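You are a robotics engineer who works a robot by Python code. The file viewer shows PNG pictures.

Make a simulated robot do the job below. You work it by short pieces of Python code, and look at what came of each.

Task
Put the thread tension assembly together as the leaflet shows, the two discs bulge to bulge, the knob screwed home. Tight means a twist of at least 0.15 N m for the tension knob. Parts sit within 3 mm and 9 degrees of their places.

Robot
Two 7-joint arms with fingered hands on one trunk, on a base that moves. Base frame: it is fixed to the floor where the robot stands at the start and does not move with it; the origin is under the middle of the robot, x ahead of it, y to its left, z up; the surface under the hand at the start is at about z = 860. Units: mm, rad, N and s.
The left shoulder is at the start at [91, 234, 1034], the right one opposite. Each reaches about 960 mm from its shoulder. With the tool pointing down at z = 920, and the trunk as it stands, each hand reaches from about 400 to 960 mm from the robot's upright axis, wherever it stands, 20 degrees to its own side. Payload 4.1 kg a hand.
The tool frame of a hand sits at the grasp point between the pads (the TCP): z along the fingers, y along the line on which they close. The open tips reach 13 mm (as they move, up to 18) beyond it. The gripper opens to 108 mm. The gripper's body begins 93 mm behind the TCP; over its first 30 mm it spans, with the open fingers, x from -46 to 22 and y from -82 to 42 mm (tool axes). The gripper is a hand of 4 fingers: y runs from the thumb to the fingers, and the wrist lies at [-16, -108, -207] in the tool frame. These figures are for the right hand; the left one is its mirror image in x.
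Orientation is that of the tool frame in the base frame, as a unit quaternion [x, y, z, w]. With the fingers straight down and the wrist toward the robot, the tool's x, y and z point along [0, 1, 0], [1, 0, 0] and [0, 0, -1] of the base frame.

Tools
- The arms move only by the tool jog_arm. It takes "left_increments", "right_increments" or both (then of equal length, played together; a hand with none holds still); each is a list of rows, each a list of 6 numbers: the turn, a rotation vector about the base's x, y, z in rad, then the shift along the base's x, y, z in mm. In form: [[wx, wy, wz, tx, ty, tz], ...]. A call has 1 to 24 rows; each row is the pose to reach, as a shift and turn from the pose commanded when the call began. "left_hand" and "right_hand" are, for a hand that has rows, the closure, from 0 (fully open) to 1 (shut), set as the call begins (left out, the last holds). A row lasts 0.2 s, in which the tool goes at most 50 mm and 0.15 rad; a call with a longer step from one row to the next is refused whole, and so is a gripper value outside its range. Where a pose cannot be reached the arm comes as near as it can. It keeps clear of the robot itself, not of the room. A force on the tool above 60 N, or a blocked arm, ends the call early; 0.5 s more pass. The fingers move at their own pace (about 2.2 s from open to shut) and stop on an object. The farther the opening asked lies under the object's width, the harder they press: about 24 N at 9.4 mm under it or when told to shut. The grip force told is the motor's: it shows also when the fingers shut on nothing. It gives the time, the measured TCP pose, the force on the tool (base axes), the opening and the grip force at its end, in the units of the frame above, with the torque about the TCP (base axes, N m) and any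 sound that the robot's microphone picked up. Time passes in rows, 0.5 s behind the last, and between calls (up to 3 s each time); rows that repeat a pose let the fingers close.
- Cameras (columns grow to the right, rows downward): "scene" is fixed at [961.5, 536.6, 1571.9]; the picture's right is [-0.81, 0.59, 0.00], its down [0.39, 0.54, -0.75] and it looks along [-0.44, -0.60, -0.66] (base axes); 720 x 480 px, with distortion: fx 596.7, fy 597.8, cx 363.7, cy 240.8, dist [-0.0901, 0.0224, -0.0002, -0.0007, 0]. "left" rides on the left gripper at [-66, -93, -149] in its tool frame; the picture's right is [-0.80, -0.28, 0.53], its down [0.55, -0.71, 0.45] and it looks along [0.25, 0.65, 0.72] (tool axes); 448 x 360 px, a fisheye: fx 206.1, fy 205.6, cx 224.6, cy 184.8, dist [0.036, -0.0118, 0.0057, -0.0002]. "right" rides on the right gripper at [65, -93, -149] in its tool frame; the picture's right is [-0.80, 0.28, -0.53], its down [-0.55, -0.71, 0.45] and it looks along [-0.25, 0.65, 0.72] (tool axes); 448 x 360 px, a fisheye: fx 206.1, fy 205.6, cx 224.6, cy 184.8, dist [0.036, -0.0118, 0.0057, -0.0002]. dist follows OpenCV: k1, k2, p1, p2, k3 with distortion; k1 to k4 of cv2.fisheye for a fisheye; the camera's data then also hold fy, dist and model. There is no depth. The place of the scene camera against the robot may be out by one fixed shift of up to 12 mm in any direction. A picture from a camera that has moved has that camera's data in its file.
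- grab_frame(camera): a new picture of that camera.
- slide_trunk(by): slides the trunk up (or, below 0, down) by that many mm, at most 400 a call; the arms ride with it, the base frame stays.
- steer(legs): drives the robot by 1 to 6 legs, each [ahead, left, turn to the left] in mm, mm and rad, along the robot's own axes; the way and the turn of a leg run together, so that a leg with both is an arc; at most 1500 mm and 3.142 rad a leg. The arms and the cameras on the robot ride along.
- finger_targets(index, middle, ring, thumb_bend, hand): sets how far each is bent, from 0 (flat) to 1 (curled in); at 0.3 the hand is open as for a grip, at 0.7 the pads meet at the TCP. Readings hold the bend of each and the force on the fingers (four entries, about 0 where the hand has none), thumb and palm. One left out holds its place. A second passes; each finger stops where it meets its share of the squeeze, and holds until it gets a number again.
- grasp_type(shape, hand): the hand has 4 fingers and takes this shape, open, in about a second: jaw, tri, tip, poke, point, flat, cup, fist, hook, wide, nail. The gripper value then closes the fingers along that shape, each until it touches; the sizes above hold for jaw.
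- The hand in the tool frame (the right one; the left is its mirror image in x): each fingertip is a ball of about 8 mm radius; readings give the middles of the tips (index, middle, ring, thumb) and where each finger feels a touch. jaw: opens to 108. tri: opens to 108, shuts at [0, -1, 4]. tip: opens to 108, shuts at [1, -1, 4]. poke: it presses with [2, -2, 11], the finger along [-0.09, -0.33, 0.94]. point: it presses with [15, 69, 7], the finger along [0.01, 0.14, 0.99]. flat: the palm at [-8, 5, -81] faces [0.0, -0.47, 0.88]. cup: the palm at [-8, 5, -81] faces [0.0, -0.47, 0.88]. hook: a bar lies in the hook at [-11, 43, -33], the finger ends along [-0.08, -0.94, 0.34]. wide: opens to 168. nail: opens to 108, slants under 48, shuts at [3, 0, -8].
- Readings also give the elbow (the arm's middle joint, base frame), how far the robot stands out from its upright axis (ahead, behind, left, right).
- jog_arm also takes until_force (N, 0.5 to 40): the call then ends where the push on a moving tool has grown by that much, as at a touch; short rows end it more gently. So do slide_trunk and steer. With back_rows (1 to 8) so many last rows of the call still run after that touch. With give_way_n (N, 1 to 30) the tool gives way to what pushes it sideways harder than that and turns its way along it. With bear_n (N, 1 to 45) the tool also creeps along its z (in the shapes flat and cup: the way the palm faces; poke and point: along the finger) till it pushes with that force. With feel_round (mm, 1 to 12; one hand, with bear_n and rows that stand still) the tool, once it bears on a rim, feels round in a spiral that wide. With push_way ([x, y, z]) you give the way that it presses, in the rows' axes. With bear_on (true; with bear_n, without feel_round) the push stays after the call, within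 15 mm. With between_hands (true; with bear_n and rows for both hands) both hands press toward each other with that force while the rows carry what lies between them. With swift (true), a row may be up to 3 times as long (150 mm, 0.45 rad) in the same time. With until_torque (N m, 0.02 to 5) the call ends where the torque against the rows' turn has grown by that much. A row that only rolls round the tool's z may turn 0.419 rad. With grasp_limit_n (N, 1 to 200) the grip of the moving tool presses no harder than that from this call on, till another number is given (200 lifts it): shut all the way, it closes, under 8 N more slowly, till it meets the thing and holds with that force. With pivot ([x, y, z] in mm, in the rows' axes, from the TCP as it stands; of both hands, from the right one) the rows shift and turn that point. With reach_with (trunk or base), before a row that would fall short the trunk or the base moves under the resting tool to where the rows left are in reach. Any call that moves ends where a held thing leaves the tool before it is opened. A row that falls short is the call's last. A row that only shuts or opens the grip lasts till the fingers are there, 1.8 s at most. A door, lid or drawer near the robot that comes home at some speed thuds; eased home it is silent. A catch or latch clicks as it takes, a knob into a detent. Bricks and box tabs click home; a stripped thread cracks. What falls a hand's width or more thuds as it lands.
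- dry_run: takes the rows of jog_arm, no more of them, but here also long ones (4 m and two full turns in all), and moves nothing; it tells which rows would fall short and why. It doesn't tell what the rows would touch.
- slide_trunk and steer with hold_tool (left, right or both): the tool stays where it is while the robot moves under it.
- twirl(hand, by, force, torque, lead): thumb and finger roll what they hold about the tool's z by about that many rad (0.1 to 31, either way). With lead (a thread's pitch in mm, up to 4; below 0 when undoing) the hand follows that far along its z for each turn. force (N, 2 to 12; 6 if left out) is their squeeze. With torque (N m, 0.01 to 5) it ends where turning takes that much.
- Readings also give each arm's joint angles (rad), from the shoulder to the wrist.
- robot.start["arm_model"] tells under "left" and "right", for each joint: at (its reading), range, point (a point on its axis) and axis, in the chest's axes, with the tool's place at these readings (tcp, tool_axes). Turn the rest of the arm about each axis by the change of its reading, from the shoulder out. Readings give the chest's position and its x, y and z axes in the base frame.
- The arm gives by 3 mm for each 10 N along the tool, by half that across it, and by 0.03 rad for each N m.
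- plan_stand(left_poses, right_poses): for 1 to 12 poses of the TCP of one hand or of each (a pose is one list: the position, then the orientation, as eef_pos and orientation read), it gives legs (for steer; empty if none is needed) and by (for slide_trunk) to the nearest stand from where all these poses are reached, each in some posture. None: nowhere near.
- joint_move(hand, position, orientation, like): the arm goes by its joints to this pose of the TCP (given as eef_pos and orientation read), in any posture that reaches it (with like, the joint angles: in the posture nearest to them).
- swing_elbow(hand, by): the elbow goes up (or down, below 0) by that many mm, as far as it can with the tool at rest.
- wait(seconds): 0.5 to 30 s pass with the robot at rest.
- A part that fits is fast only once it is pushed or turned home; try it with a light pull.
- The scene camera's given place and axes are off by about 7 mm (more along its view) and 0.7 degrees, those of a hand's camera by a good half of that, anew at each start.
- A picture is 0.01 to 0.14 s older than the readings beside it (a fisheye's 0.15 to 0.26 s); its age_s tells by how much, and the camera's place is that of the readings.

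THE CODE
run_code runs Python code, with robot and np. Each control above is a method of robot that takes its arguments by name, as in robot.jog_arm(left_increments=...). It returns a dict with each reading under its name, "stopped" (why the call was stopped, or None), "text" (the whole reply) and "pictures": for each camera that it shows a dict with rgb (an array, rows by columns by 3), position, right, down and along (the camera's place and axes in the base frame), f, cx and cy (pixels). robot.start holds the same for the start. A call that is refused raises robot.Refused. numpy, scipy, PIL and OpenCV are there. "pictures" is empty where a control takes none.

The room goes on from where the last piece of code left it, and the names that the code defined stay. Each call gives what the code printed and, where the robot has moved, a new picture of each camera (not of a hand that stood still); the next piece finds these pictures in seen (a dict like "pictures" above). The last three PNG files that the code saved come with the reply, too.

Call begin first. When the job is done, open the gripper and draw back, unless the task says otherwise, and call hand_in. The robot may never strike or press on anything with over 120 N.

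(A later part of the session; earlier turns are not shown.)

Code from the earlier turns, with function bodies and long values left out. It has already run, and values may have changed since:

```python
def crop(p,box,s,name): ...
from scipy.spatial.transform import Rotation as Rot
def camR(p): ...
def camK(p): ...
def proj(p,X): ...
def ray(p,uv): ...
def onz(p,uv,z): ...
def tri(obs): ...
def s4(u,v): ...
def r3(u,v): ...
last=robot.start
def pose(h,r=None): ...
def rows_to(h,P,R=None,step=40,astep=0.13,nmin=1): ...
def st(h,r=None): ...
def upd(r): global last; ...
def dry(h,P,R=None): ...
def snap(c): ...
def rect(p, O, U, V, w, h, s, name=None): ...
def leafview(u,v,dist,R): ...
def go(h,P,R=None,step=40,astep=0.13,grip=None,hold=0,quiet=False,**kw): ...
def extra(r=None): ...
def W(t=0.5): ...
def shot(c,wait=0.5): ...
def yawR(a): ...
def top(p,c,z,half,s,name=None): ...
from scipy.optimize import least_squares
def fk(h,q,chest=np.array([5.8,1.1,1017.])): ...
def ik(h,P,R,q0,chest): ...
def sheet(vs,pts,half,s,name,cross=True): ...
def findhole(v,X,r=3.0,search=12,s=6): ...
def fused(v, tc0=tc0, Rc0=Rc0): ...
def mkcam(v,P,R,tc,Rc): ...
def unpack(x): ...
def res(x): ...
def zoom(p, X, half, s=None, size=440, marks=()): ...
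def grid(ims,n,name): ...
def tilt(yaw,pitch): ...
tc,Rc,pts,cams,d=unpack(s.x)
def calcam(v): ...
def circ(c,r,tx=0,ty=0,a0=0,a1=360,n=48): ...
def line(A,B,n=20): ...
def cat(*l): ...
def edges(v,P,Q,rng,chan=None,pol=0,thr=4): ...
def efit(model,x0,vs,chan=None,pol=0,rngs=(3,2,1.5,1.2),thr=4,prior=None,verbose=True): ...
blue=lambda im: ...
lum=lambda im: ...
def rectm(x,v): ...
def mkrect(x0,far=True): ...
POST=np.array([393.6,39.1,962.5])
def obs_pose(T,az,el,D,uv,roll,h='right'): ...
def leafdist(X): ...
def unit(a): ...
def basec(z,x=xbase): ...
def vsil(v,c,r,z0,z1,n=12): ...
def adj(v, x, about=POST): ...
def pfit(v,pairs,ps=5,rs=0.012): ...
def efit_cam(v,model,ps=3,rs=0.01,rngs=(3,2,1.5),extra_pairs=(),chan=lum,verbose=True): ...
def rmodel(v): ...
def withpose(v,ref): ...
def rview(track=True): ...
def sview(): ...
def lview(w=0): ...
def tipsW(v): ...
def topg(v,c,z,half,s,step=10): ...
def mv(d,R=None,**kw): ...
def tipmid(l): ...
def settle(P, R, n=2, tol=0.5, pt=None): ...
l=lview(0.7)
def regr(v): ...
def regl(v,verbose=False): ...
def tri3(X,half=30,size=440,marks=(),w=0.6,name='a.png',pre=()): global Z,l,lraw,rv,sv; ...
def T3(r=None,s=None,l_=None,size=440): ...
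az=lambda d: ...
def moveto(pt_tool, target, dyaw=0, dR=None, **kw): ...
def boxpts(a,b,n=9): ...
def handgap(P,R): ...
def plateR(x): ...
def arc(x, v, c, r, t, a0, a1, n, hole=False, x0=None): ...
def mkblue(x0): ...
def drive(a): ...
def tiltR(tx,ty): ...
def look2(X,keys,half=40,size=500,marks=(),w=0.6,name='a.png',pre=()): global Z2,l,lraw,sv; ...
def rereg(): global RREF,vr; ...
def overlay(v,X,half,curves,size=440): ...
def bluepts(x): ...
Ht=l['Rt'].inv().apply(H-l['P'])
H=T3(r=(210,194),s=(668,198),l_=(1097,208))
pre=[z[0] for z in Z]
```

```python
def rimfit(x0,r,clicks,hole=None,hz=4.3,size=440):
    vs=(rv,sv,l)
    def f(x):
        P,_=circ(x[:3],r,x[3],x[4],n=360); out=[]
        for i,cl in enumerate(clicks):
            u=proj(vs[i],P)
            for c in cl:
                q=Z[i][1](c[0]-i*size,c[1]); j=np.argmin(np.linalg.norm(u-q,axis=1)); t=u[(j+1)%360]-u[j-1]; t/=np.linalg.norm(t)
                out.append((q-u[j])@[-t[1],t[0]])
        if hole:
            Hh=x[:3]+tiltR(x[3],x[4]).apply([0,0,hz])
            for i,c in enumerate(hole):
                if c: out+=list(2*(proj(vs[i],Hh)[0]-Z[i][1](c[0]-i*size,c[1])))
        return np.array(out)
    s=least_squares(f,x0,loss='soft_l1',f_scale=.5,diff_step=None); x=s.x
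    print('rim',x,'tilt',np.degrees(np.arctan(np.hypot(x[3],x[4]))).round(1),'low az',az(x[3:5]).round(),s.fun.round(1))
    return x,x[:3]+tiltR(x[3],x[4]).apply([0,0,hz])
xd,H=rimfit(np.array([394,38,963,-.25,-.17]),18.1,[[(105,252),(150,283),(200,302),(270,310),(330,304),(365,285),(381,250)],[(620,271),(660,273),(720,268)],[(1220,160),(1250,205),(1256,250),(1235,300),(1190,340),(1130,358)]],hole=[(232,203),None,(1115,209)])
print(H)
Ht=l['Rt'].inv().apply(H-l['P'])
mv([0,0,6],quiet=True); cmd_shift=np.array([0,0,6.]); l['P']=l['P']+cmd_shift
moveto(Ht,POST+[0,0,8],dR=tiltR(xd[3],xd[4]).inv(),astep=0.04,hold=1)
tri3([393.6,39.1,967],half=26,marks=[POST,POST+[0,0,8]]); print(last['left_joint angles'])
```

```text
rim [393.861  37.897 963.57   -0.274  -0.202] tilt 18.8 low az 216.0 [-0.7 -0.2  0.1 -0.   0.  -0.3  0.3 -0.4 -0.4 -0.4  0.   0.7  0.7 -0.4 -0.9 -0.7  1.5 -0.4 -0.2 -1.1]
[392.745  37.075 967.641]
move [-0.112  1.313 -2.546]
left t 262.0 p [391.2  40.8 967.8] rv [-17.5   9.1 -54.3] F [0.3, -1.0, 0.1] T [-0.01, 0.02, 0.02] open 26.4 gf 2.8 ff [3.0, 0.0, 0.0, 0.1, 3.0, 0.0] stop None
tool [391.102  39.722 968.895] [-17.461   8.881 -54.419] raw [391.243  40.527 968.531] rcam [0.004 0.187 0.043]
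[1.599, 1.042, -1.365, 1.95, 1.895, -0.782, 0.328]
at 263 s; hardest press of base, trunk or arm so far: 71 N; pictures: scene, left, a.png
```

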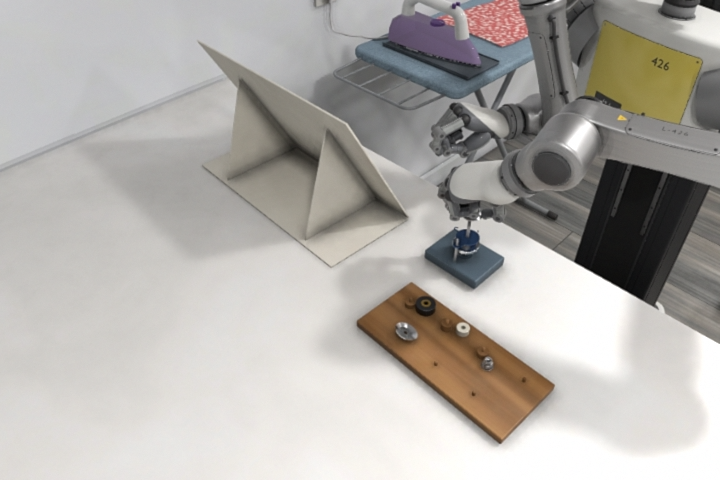

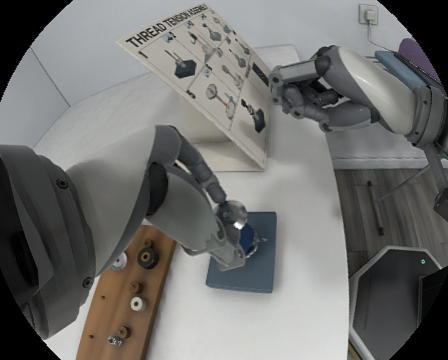

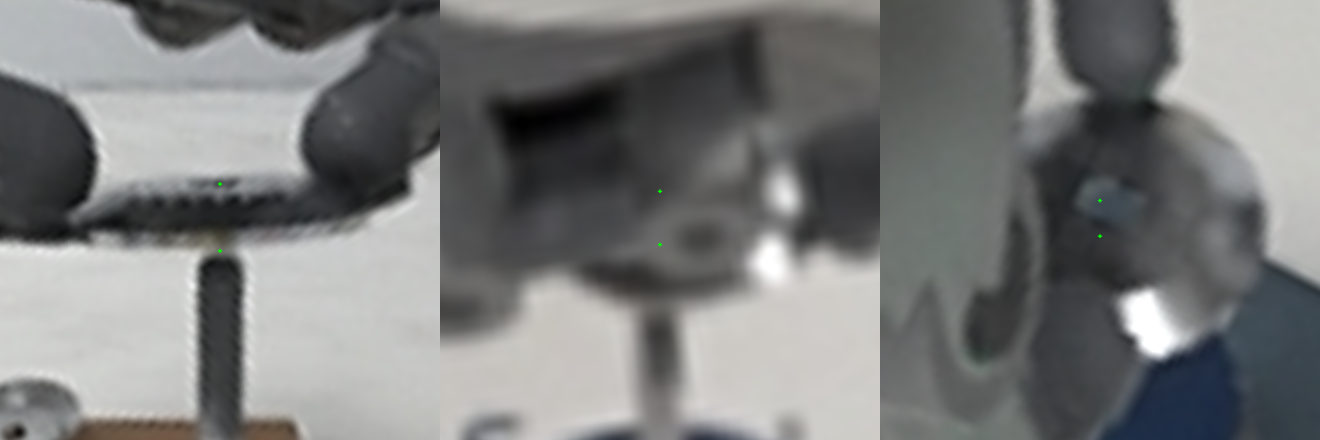

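```python
H=T3(r=(215,183),l_=(1111,200))
mv([POST[0]-H[0],POST[1]-H[1],POST[2]+3.3-H[2]],step=1.5,hold=1,quiet=True)
tri3([393.6,39.1,965],half=15,marks=[POST,POST+[0,0,3.3]]); st('left')
```

```text
[392.195  39.031 971.819] [[0.58, 0.0], [0.01, 0.55]]
tool [393.056  40.734 963.99 ] [-17.427   8.959 -54.43 ] raw [393.375  41.169 963.877] rcam [-0.15   0.228  0.143]
left t 264.3 p [393.1  41.8 963.5] rv [-17.4   9.  -54.3] F [-0.3, 0.2, 0.0] T [0.0, -0.01, 0.03] open 26.4 gf 3.0 ff [3.0, 0.0, 0.1, 0.0, 3.0, 0.1] stop None
at 264 s; hardest press of base, trunk or arm so far: 71 N; pictures: scene, left, a.png
```

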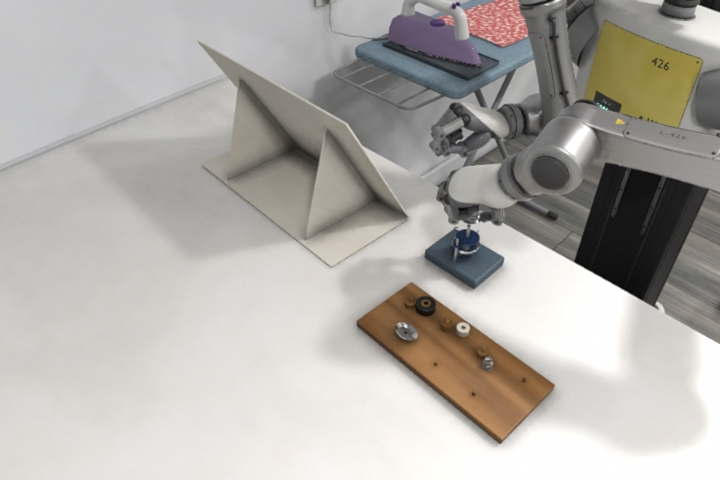

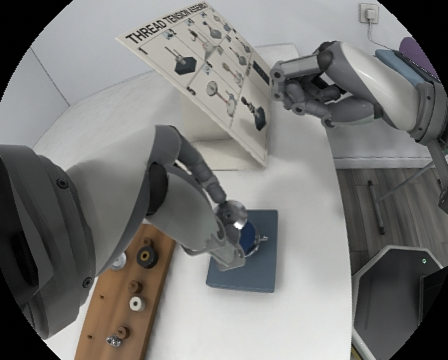

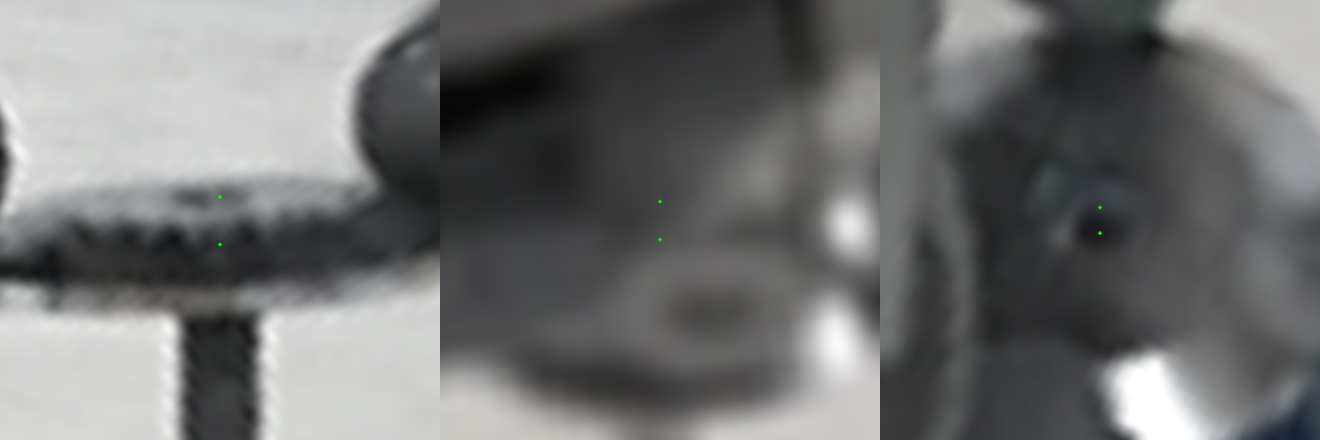

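```python
off=np.array([1.09,-0.69,2.92])
def toolpose(w=0.5):
    a=lview(w); q=regl(a); q['Rt']=Rot.from_matrix(camR(q))*Rc.inv(); q['P']=q['position']-q['Rt'].apply(tc); return q,a
def trim(off,z=None,n=4,tol=0.25,gain=0.8):
    for i in range(n):
        q,a=toolpose(); Hh=q['P']+off; e=POST-Hh; e[2]=0 if z is None else z-Hh[2]
        print('  hole',Hh.round(2),'raw',(a['P']+off).round(2))
        if np.hypot(*e[:2])<tol and abs(e[2])<0.6: break
        mv(e*gain,quiet=True,hold=1)
trim(off)
tri3([393.6,39.1,965],half=15,marks=[POST,POST+[0,0,3.3]]); print(l['P']+off)
```

```text
hole [394.07  40.15 967.14] raw [394.47  40.53 966.85]
  hole [394.36  39.04 967.45] raw [394.67  39.28 967.1 ]
  hole [393.6   38.49 967.15] raw [393.36  38.53 966.39]
  hole [393.58  39.43 965.61] raw [393.57  39.07 965.4 ]
tool [392.492  40.011 962.645] [-17.349   8.883 -54.35 ] raw [392.476  39.76  962.482] rcam [-0.119  0.201  0.092]
[393.582  39.321 965.565]
at 269 s; hardest press of base, trunk or arm so far: 71 N; pictures: scene, a.png
```

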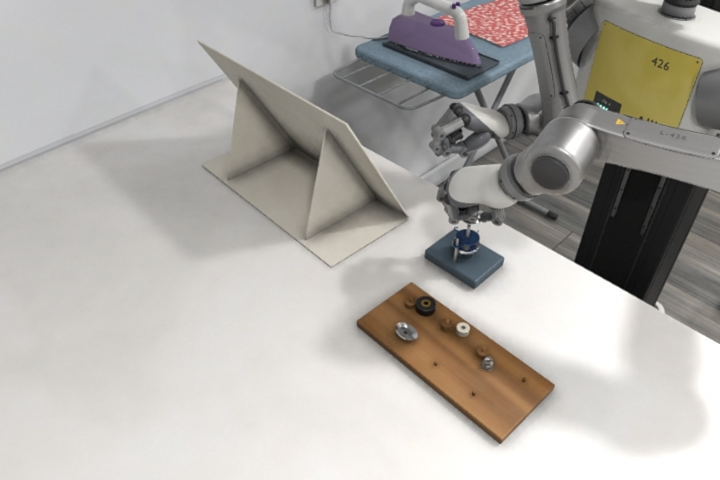

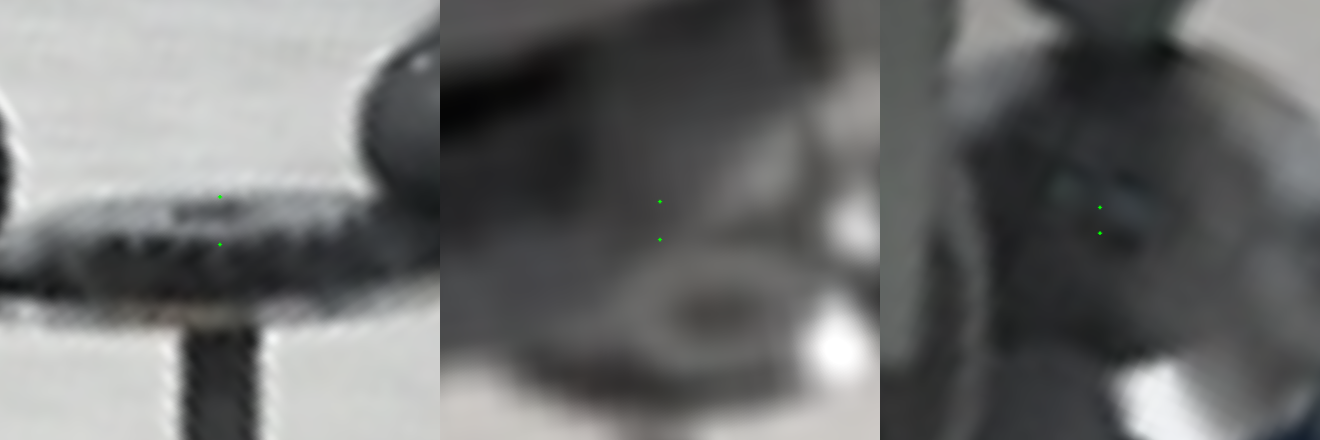

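```python
mv([0,-0.3,-1.8],step=0.5,hold=1)
tri3([393.6,39.1,963],half=20,marks=[POST]); print(l['P']+off); pre=[z[0] for z in Z]
mv([0,0,-2.2],step=0.4,until_force=1.5)
tri3([393.6,39.1,963],half=20,marks=[POST],pre=pre); print(l['P']+off)
```

```text
left t 270.5 p [392.2  39.5 961.9] rv [-17.4   9.  -54.3] F [0.5, -0.1, 1.0] T [-0.02, -0.01, 0.01] open 26.4 gf 2.3 ff [3.1, 0.0, 0.0, 0.0, 2.9, 0.0] stop None
tool [391.559  38.37  962.245] [-17.451   8.912 -54.429] raw [392.011  38.917 961.714] rcam [-0.157  0.239  0.054]
[392.649  37.68  965.165]
left t 272.9 p [393.2  39.6 961. ] rv [-17.4   9.  -54.3] F [0.3, 0.2, 2.0] T [-0.01, -0.02, -0.01] open 26.4 gf 3.3 ff [3.6, 0.0, 0.0, 0.0, 3.3, 0.0] stop stopped in row 6 (left hand): the force on the tool changed by as much as was asked; the commanded pose now lies on the row's line, as far along as the tool got
tool [392.318  39.471 961.347] [-17.402   8.955 -54.343] raw [392.363  39.406 961.328] rcam [ 0.14   0.292 -0.131]
[393.408  38.781 964.267]
at 274 s; hardest press of base, trunk or arm so far: 71 N; pictures: scene, a.png
```

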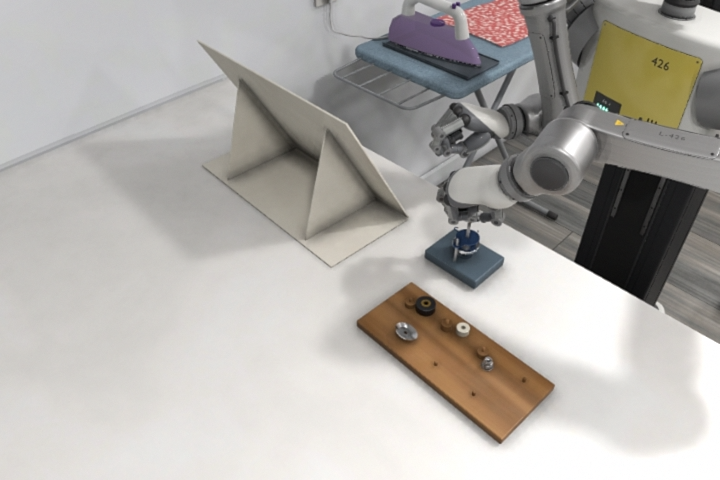

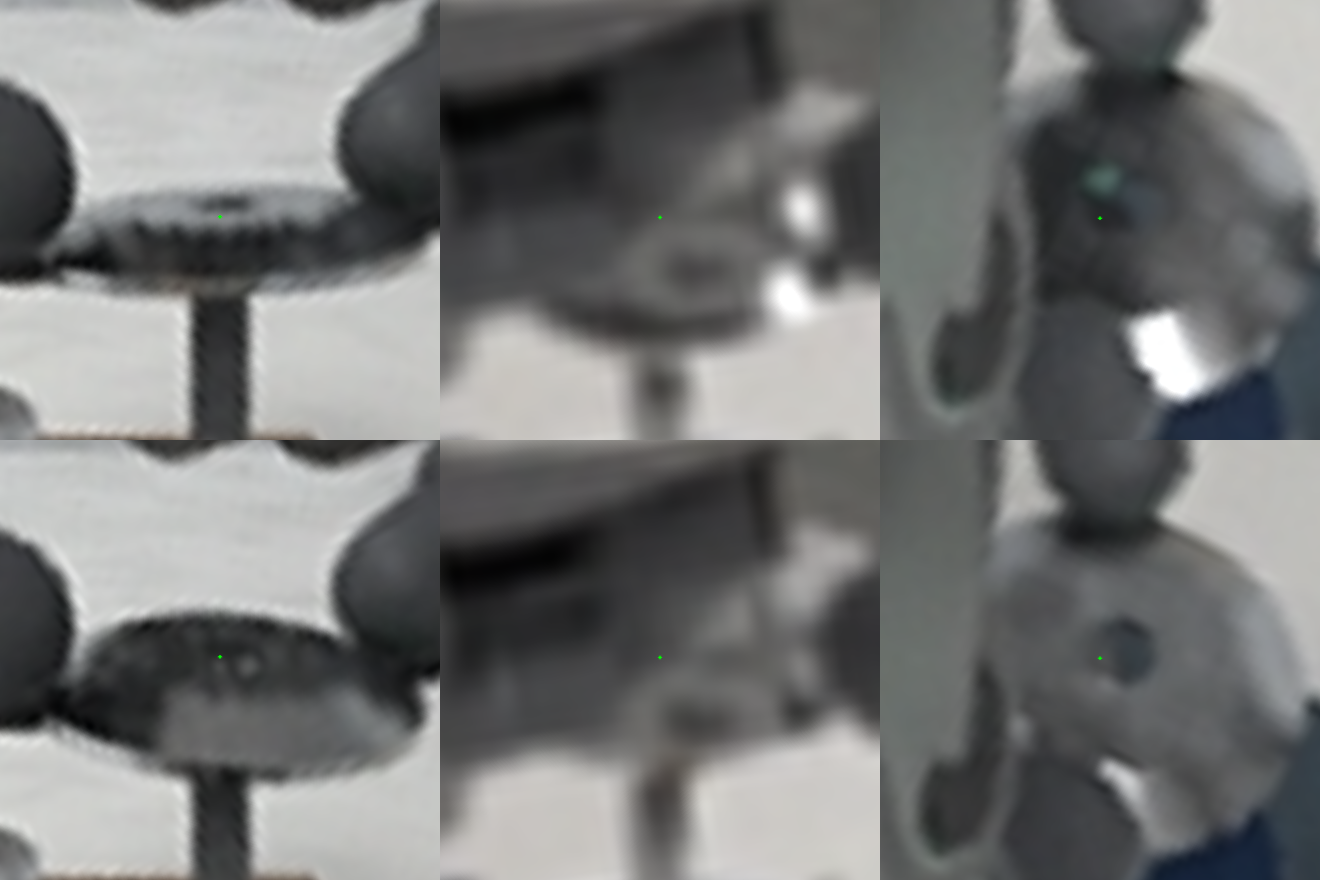

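```python
H=T3(r=(232,660-440),l_=(1125,652-440))
mv(unit(35)*1.8+[0,0,0.3],step=0.3,hold=1)
tri3([393.6,39.1,963],half=20,marks=[POST]); print(l['P']+off); st('left')
```

```text
[392.075  37.53  963.441] [[0.36, -0.01], [0.01, 0.34]]
left t 275.2 p [392.2  39.9 960.4] rv [-17.4   9.  -54.3] F [0.9, -0.1, -1.1] T [0.02, 0.04, 0.03] open 26.4 gf 3.1 ff [2.8, 0.0, 0.0, 0.0, 2.8, 0.1] stop None
tool [393.148  39.576 961.17 ] [-17.382   8.816 -54.406] raw [392.694  39.846 960.745] rcam [-0.071  0.317  0.073]
[394.238  38.886 964.09 ]
left t 275.8 p [392.2  39.9 960.4] rv [-17.4   9.  -54.3] F [-0.2, -0.8, -0.2] T [0.0, 0.02, -0.01] open 26.4 gf 3.7 ff [2.8, 0.2, 0.0, 0.0, 2.8, 0.1] stop None
at 276 s; hardest press of base, trunk or arm so far: 71 N; pictures: scene, a.png
```

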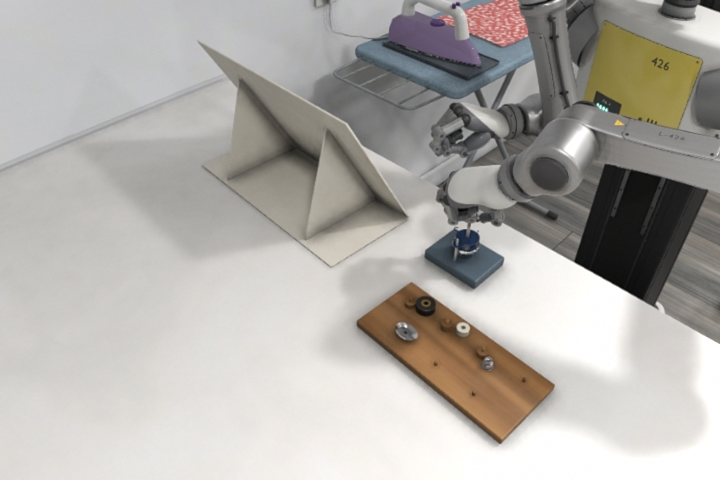

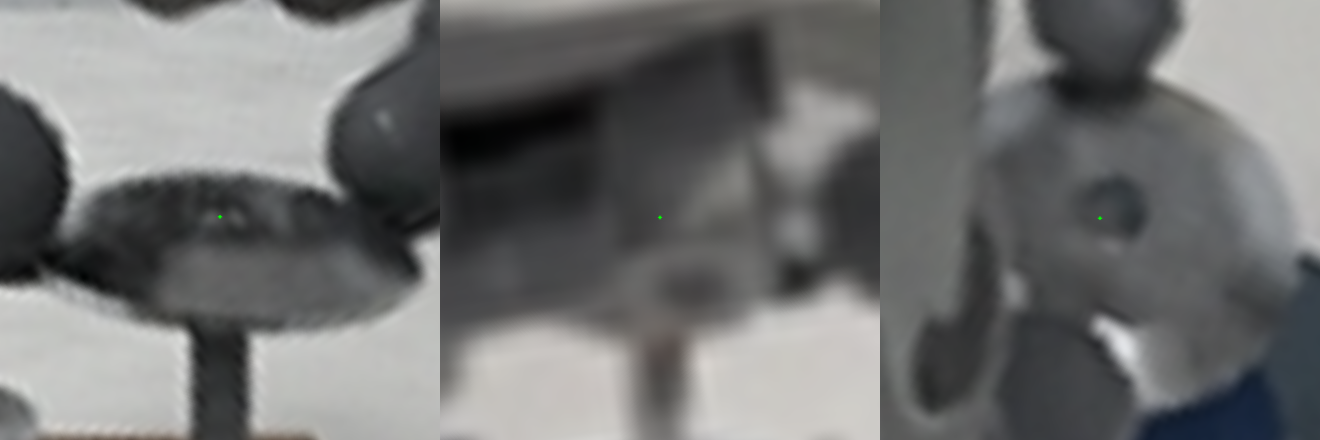

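```python
H=T3(r=(226,218),l_=(1113,207))
mv(unit(40)*0.7+[0,0,-0.3],step=0.3,hold=1)
mv([0,0,-4],step=0.3,until_force=1.5)
tri3([393.6,39.1,961],half=20,marks=[POST]); print(l['P']+off); st('left')
```

```text
[393.151  38.047 963.499] [[0.54, -0.01], [0.02, 0.52]]
left t 276.7 p [394.8  38.9 961.6] rv [-17.4   9.  -54.3] F [0.7, 0.3, -0.8] T [-0.02, 0.01, -0.03] open 26.4 gf 3.6 ff [2.8, 0.0, 0.1, 0.1, 2.8, 0.0] stop None
left t 279.8 p [394.7  39.  956.9] rv [-17.5   9.1 -54.3] F [-1.0, -0.3, -0.3] T [-0.01, 0.0, 0.03] open 26.5 gf 2.7 ff [2.7, 0.0, 0.0, 0.1, 2.8, 0.0] stop None
tool [393.929  39.033 956.254] [-17.352   9.    -54.33 ] raw [394.215  38.831 956.338] rcam [-0.043  0.849  0.032]
[395.019  38.343 959.174]
left t 280.4 p [394.7  39.  956.9] rv [-17.4   9.  -54.3] F [0.4, 0.7, -0.2] T [-0.01, 0.01, -0.01] open 26.5 gf 3.0 ff [2.7, 0.1, 0.1, 0.0, 2.8, 0.0] stop None
at 280 s; hardest press of base, trunk or arm so far: 71 N; pictures: scene, left, a.png
```

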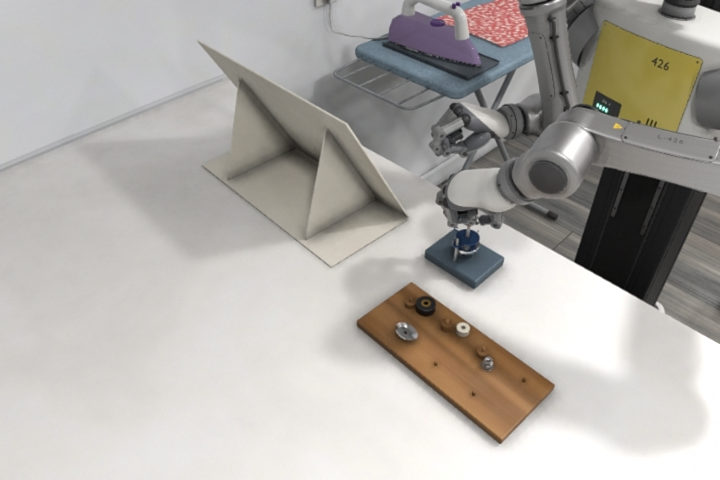

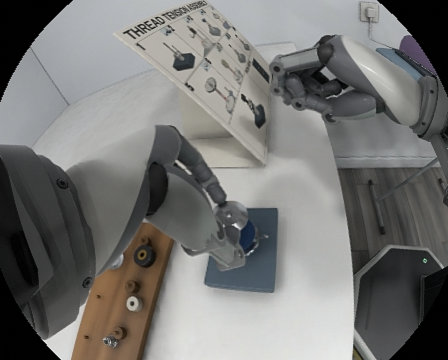

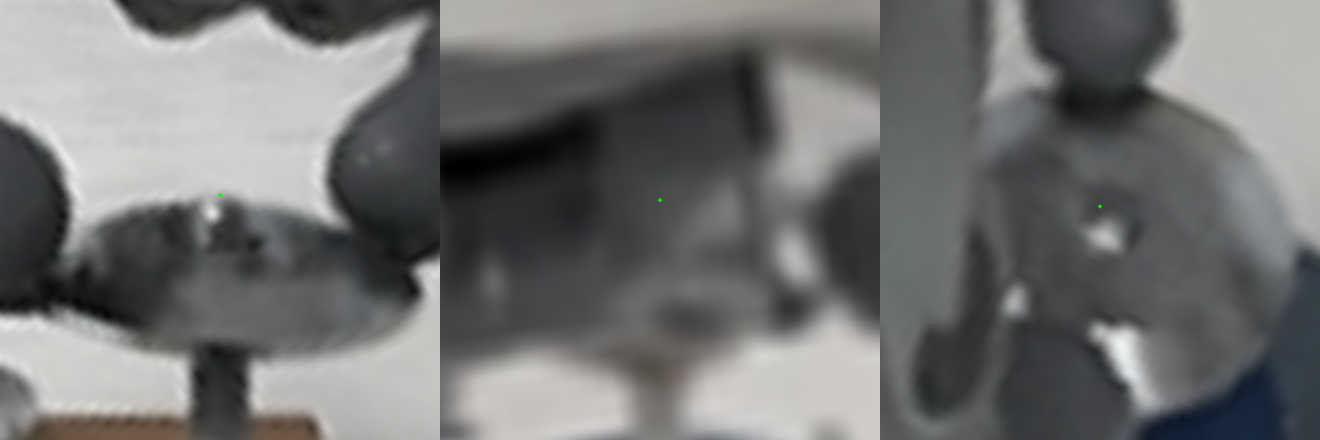

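```python
mv([0,0.2,-24],step=1.5,until_force=2)
tri3([393.6,39.1,932],half=36,marks=[POST]); pre=[z[0] for z in Z]; st('left')
if last['left_force'][2]<1.2:
    mv([0,0,-13],step=0.7,until_force=1.8)
    tri3([393.6,39.1,926],half=36,marks=[POST],pre=pre); st('left')
```

```text
left t 284.3 p [394.4  40.3 932.6] rv [-17.4   9.  -54.3] F [-0.3, 0.4, -0.4] T [0.02, -0.03, -0.01] open 26.8 gf 3.1 ff [2.7, 0.0, 0.1, 0.1, 2.7, 0.0] stop None
tool [393.908  40.272 932.481] [-17.398   8.973 -54.276] raw [394.077  40.032 932.523] rcam [-0.5   -0.831  0.36 ]
left t 284.9 p [394.4  40.3 932.7] rv [-17.4   9.  -54.3] F [-0.4, 0.0, 0.5] T [0.01, 0.03, 0.0] open 26.8 gf 3.2 ff [2.6, 0.0, 0.0, 0.0, 2.6, 0.0] stop None
left t 289.4 p [394.8  41.6 921. ] rv [-17.4   9.  -54.3] F [0.1, -1.3, 0.8] T [-0.01, 0.01, 0.01] open 26.9 gf 2.8 ff [3.0, 0.0, 0.0, 0.1, 2.6, 0.1] stop stopped in row 19 (left hand): the force on the tool changed by as much as was asked; the commanded pose now lies on the row's line, as far along as the tool got
tool [394.351  41.47  921.222] [-17.42    8.961 -54.306] raw [394.299  41.11  921.662] rcam [-0.195 -0.085  0.112]
left t 290.0 p [394.7  41.5 921. ] rv [-17.4   9.  -54.3] F [-0.6, -0.1, -0.1] T [0.01, -0.01, 0.0] open 26.9 gf 3.0 ff [2.8, 0.0, 0.0, 0.1, 2.6, 0.0] stop None
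at 290 s; hardest press of base, trunk or arm so far: 71 N; pictures: scene, left, a.png
```

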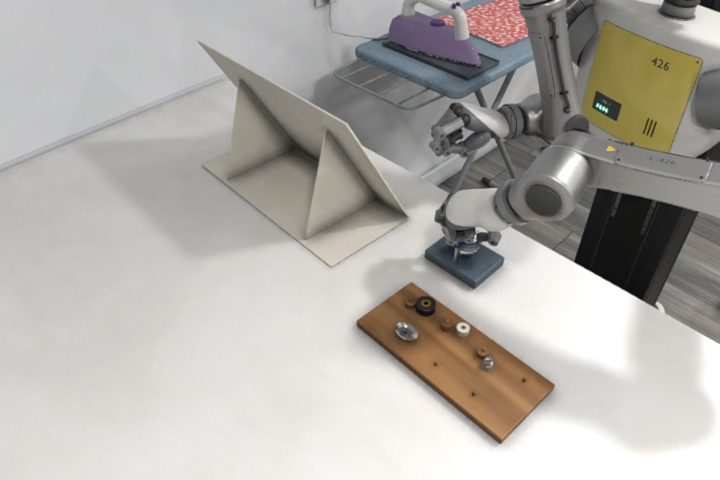

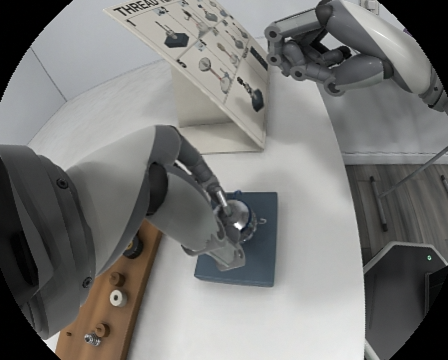

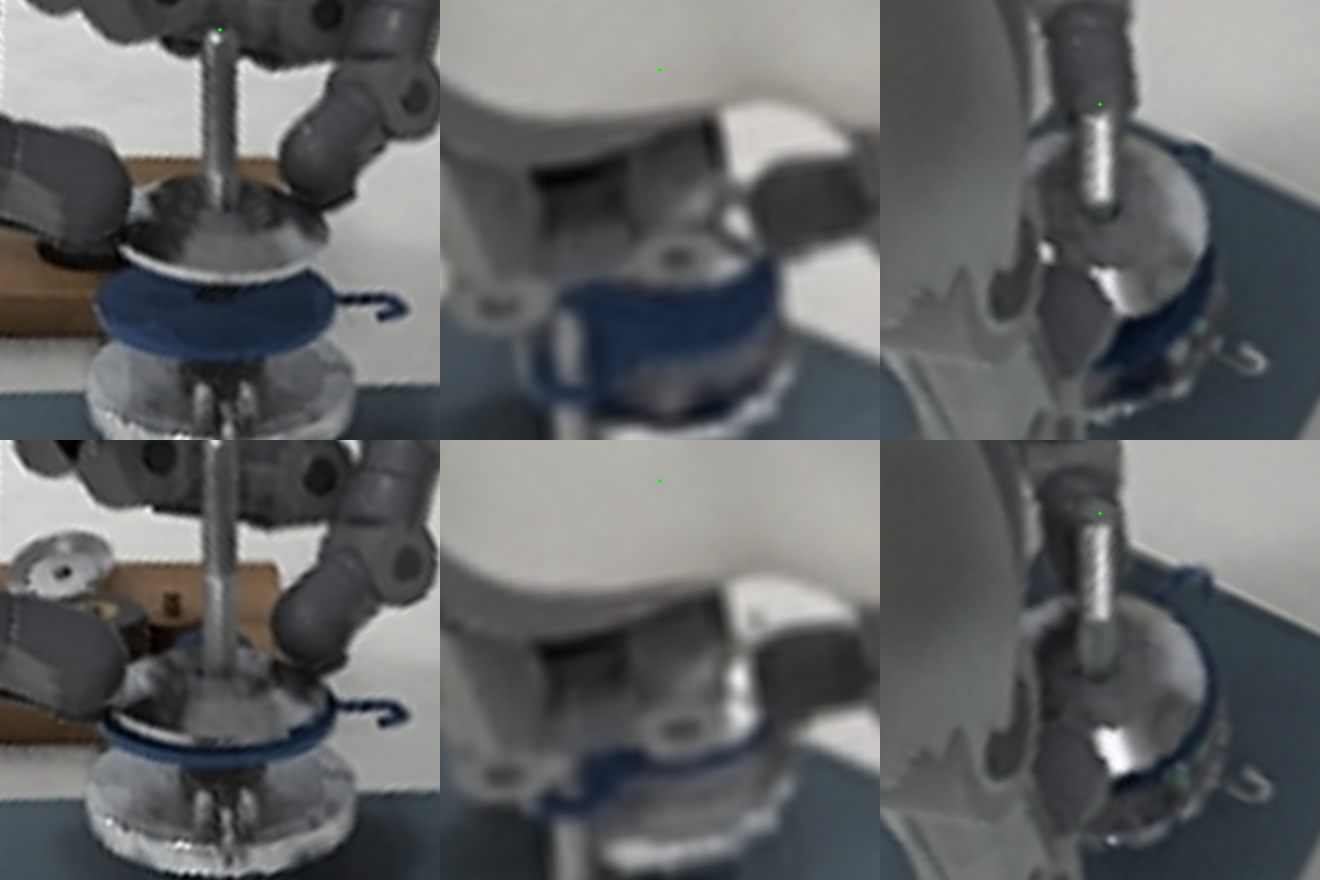

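```python
mv([0,0,1.0],grip=0.60,hold=8)
tri3([393.6,39.1,926],half=36); pre=[z[0] for z in Z]
mv([0,0,15],step=3,quiet=True); mv([0,0,55],step=12)
tri3([393.6,39.1,926],half=36,pre=pre)
```

```text
left t 291.8 p [394.5  41.4 922.2] rv [-17.4   9.  -54.3] F [-0.6, 0.6, 0.7] T [-0.01, -0.02, -0.02] open 42.2 gf 0.0 ff [0.1, 0.0, 0.0, 0.0, 0.0, 0.0] stop None
tool [394.495  40.585 922.142] [-17.497   8.978 -54.282] raw [394.716  40.485 922.309] rcam [-0.683  0.036  0.392]
left t 295.4 p [393.4  42.7 992.3] rv [-17.4   9.  -54.3] F [1.0, 0.5, 1.3] T [0.01, 0.01, 0.0] open 42.2 gf 0.0 ff [0.1, 0.0, 0.1, 0.0, 0.1, 0.1] stop None
tool [393.113  41.11  992.052] [-17.397   8.854 -54.388] raw [393.189  41.517 991.534] rcam [ 0.019 -0.067 -0.004]
at 296 s; hardest press of base, trunk or arm so far: 71 N; pictures: scene, left, a.png
```

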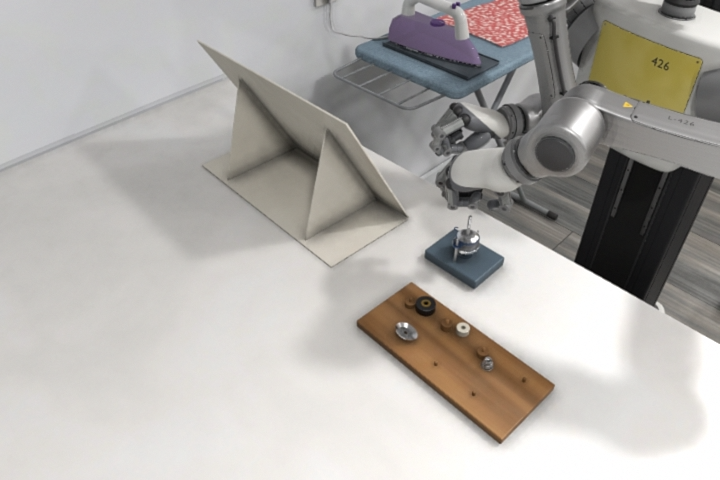

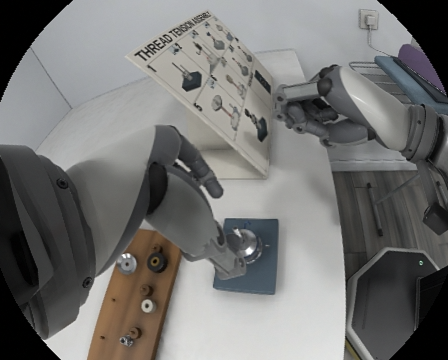

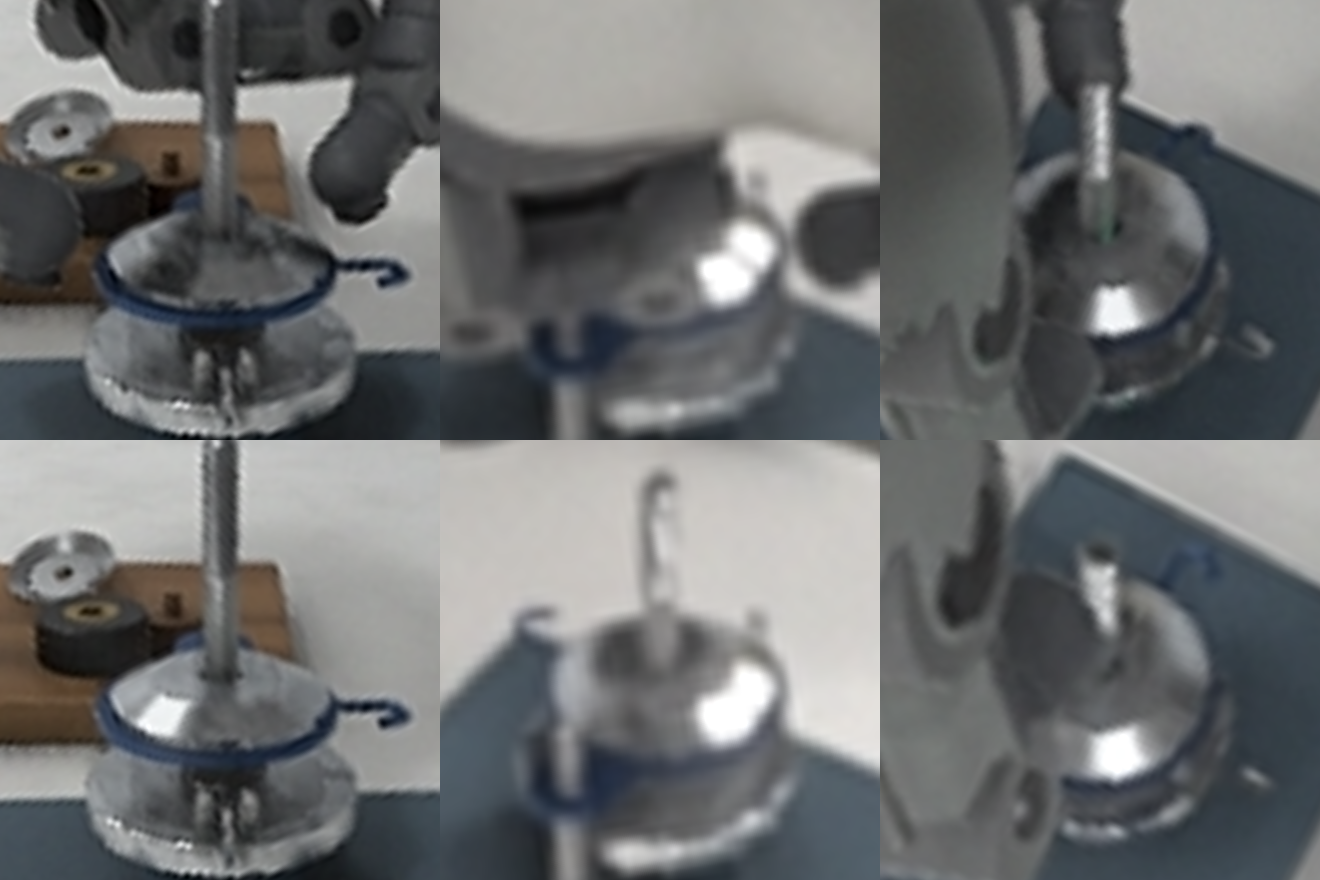

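```python
DB=np.array([582.5,114.8,883.4]); RG=tiltR(-0.41,0.107)*yawR(-104); nB=RG.apply([0,0,-1.])
go('left',[480,120,1000],yawR(-80),grip=0.59,quiet=True)
dry('left',DB,RG)
go('left',DB+nB*35,RG,step=20,hold=2); print(last['left_joint angles'])
look2(DB,['discB','white','knob'],marks=[DB]); pre=[z[0] for z in Z2]
moveto([-0.3,-0.5,0],DB+nB*10,step=6,hold=1,until_force=3)
look2(DB,['discB','white','knob'],marks=list(circ(DB,18.3,-.41,.107,n=24)[0]),pre=pre); print(l['Rt'].inv().apply(DB-l['P']))
```

```text
every row is in reach
left fingertips at the last pose, as now bent (base frame): [[572.0, 86.0, 890.0], [571.0, 121.0, 934.0], [585.0, 122.0, 949.0], [586.0, 144.0, 892.0]]
left t 299.4 p [568.8 117.7 916.2] rv [  16.   -21.2 -102.5] F [-0.2, 0.3, 0.7] T [0.0, -0.02, 0.03] open 44.1 gf 0.0 ff [0.0, 0.0, 0.0, 0.0, 0.1, 0.0] stop None
[1.365, 0.826, -1.07, 1.353, 1.936, -1.068, -1.246]
   discB [-0.64 -0.99  0.  ] 0.37
   white [-0.29 -0.94  0.  ] 0.71
   knob [-0.44 -1.13  0.  ] 1.1
tool [568.314 118.87  915.674] raw [567.913 117.866 915.666] tips [[-0.3, 29.7, -6.8], [1.2, -29.7, -10.1]] 
 [[558.284  90.801 921.991]
 [572.74  148.436 925.256]] open 44.1 F [0.9, -0.3, 0.4] [0.1, 0.0, 0.1, 0.0, 0.0, 0.0]
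move [ 10.558  -3.636 -22.946]
left t 301.5 p [578.5 115.  892.8] rv [  16.   -20.9 -102.3] F [0.2, -0.2, -0.1] T [-0.01, -0.02, -0.03] open 44.1 gf 0.0 ff [0.0, 0.0, 0.0, 0.1, 0.1, 0.0] stop None
   discB [-0.71  1.43  0.  ] 0.18
   white [0.35 0.23 0.  ] 0.71
   knob [ 0.48 -0.1   0.  ] 1.14
tool [578.707 114.424 892.556] raw [579.042 114.781 892.827] tips [[-0.3, 29.7, -6.8], [1.2, -29.7, -10.1]] 
 [[568.654  86.36  898.859]
 [583.173 143.977 902.158]] open 44.1 F [0.6, 0.0, 0.3] [0.1, 0.1, 0.0, 0.1, 0.0, 0.0]
[-0.275 -1.336  9.823]
at 302 s; hardest press of base, trunk or arm so far: 71 N; pictures: scene, left, a.png
```

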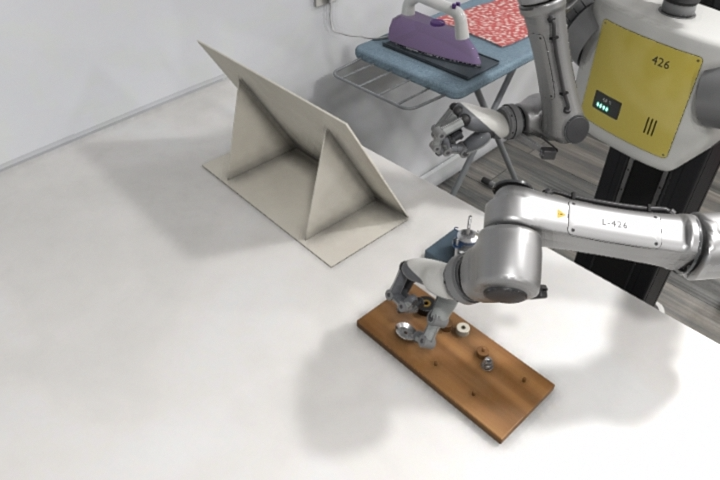

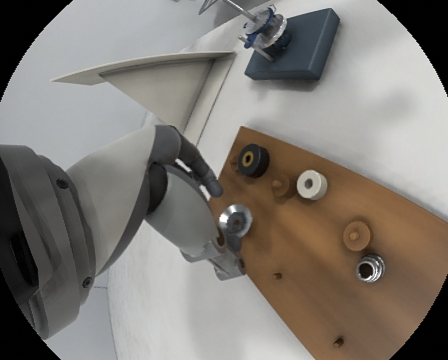

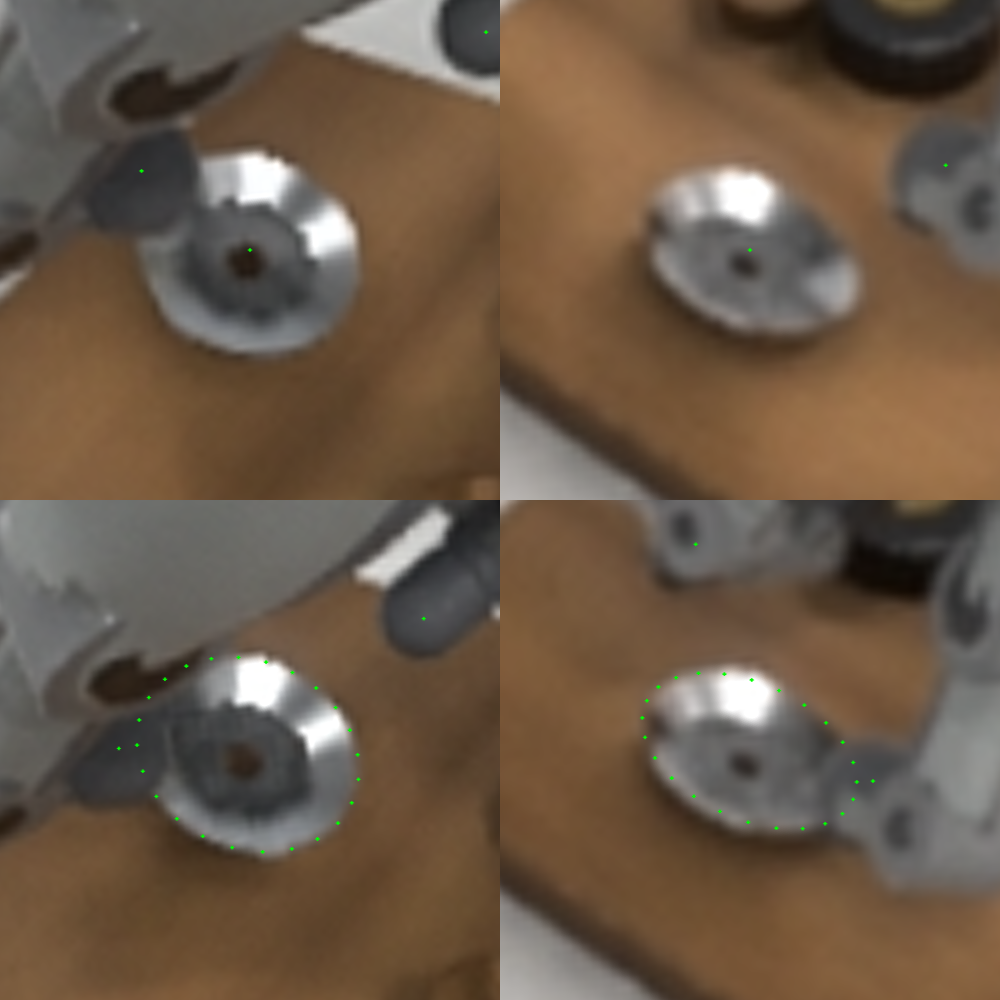

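```python
moveto([-0.3,-0.5,-3.2],DB,step=1.5,hold=1,until_force=2)
look2(DB,['white','knob'],marks=list(circ(DB,18.3,-.41,.107,n=24)[0])); print(l['Rt'].inv().apply(DB-l['P']),lraw['Rt'].inv().apply(DB-lraw['P']))
```

```text
move [  5.15   -0.495 -11.981]
left t 304.3 p [584.8 112.7 880.5] rv [  16.   -21.1 -102.4] F [0.7, 0.1, 0.0] T [0.03, 0.01, -0.02] open 44.1 gf 0.1 ff [0.1, 0.1, 0.0, 0.0, 0.0, 0.0] stop None
   white [ 0.27 -0.57  0.  ] 0.78
   knob [ 0.35 -0.16  0.  ] 1.13
tool [584.689 113.459 880.581] raw [585.023 112.881 880.4  ] tips [[-0.3, 29.7, -6.8], [1.2, -29.7, -10.1]] 
 [[574.641  85.391 886.875]
 [589.146 143.011 890.191]] open 44.1 F [-0.2, -0.4, -0.1] [0.1, 0.0, 0.1, 0.0, 0.1, 0.0]
[-1.149 -0.755 -3.556] [-1.504 -1.236 -3.907]
at 305 s; hardest press of base, trunk or arm so far: 71 N; pictures: scene, left, a.png
```

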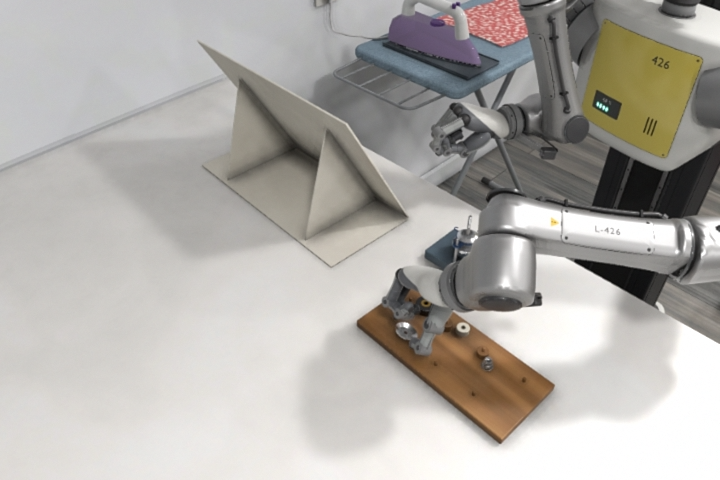

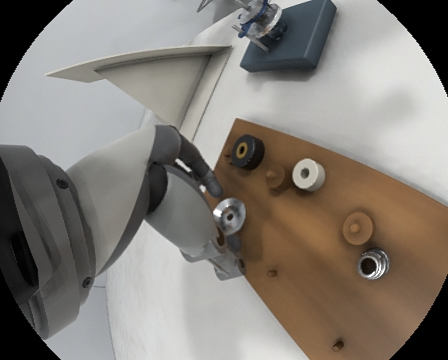

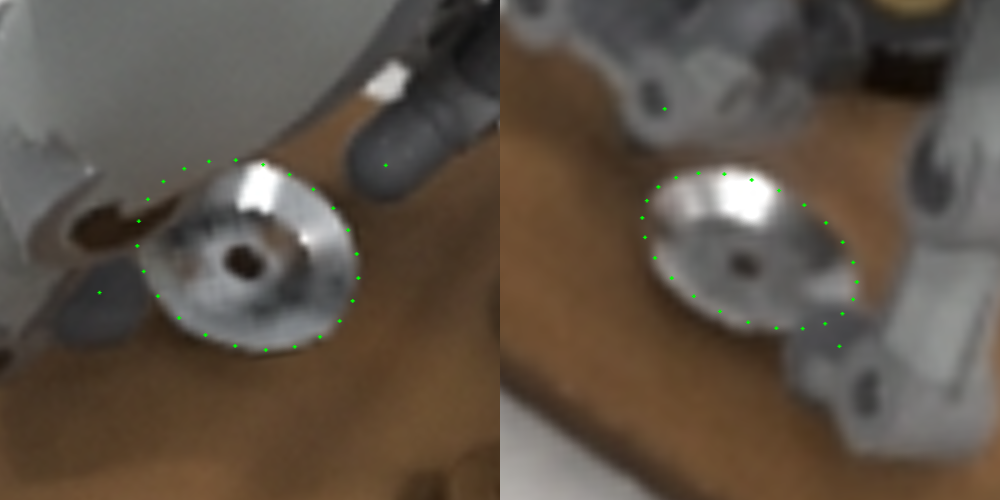

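```python
mv([0,0,0],grip=1.0,hold=9,grasp_limit_n=6)
look2(DB,['white','knob'],marks=list(circ(DB,18.3,-.41,.107,n=24)[0])); pre=[z[0] for z in Z2]
mv(nB*20,step=3)
look2(DB+nB*20,['white','knob'],marks=list(circ(DB+nB*20,18.3,-.41,.107,n=24)[0]),pre=pre)
```

```text
left t 307.9 p [585.5 111.5 881.7] rv [  16.   -20.9 -102.3] F [-0.3, -0.3, 2.8] T [0.0, 0.01, 0.02] open 27.2 gf 4.9 ff [5.4, 0.0, 0.0, 0.0, 5.8, 0.0] stop None
   white [ 0.2  -1.15  0.  ] 0.75
   knob [ 0.51 -0.88  0.  ] 1.09
tool [584.38 113.61 881.41] raw [584.677 112.642 881.474] tips [[-0.9, 21.1, -7.5], [-0.6, -21.9, -9.4]] 
 [[575.646  94.069 888.055]
 [585.579 135.917 889.733]] open 27.2 F [-0.7, -0.7, 2.7] [5.3, 0.1, 0.0, 0.1, 5.8, 0.0]
left t 310.4 p [575.3 115.4 899.4] rv [  16.2  -21.1 -102.4] F [0.2, 0.0, 0.1] T [-0.05, -0.02, -0.01] open 26.3 gf 5.5 ff [6.3, 0.0, 0.0, 0.0, 6.4, 0.1] stop None
   white [-0.51 -0.62  0.  ] 0.71
   knob [-0.47 -0.79  0.  ] 1.19
tool [576.073 115.884 898.501] raw [575.526 115.422 898.749] tips [[-1.0, 20.9, -6.9], [-0.6, -21.9, -9.4]] 
 [[567.502  96.505 904.533]
 [577.27  138.189 906.832]] open 26.3 F [0.7, 0.5, 0.0] [6.3, 0.1, 0.0, 0.0, 6.5, 0.0]
at 311 s; hardest press of base, trunk or arm so far: 71 N; pictures: scene, left, a.png
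```

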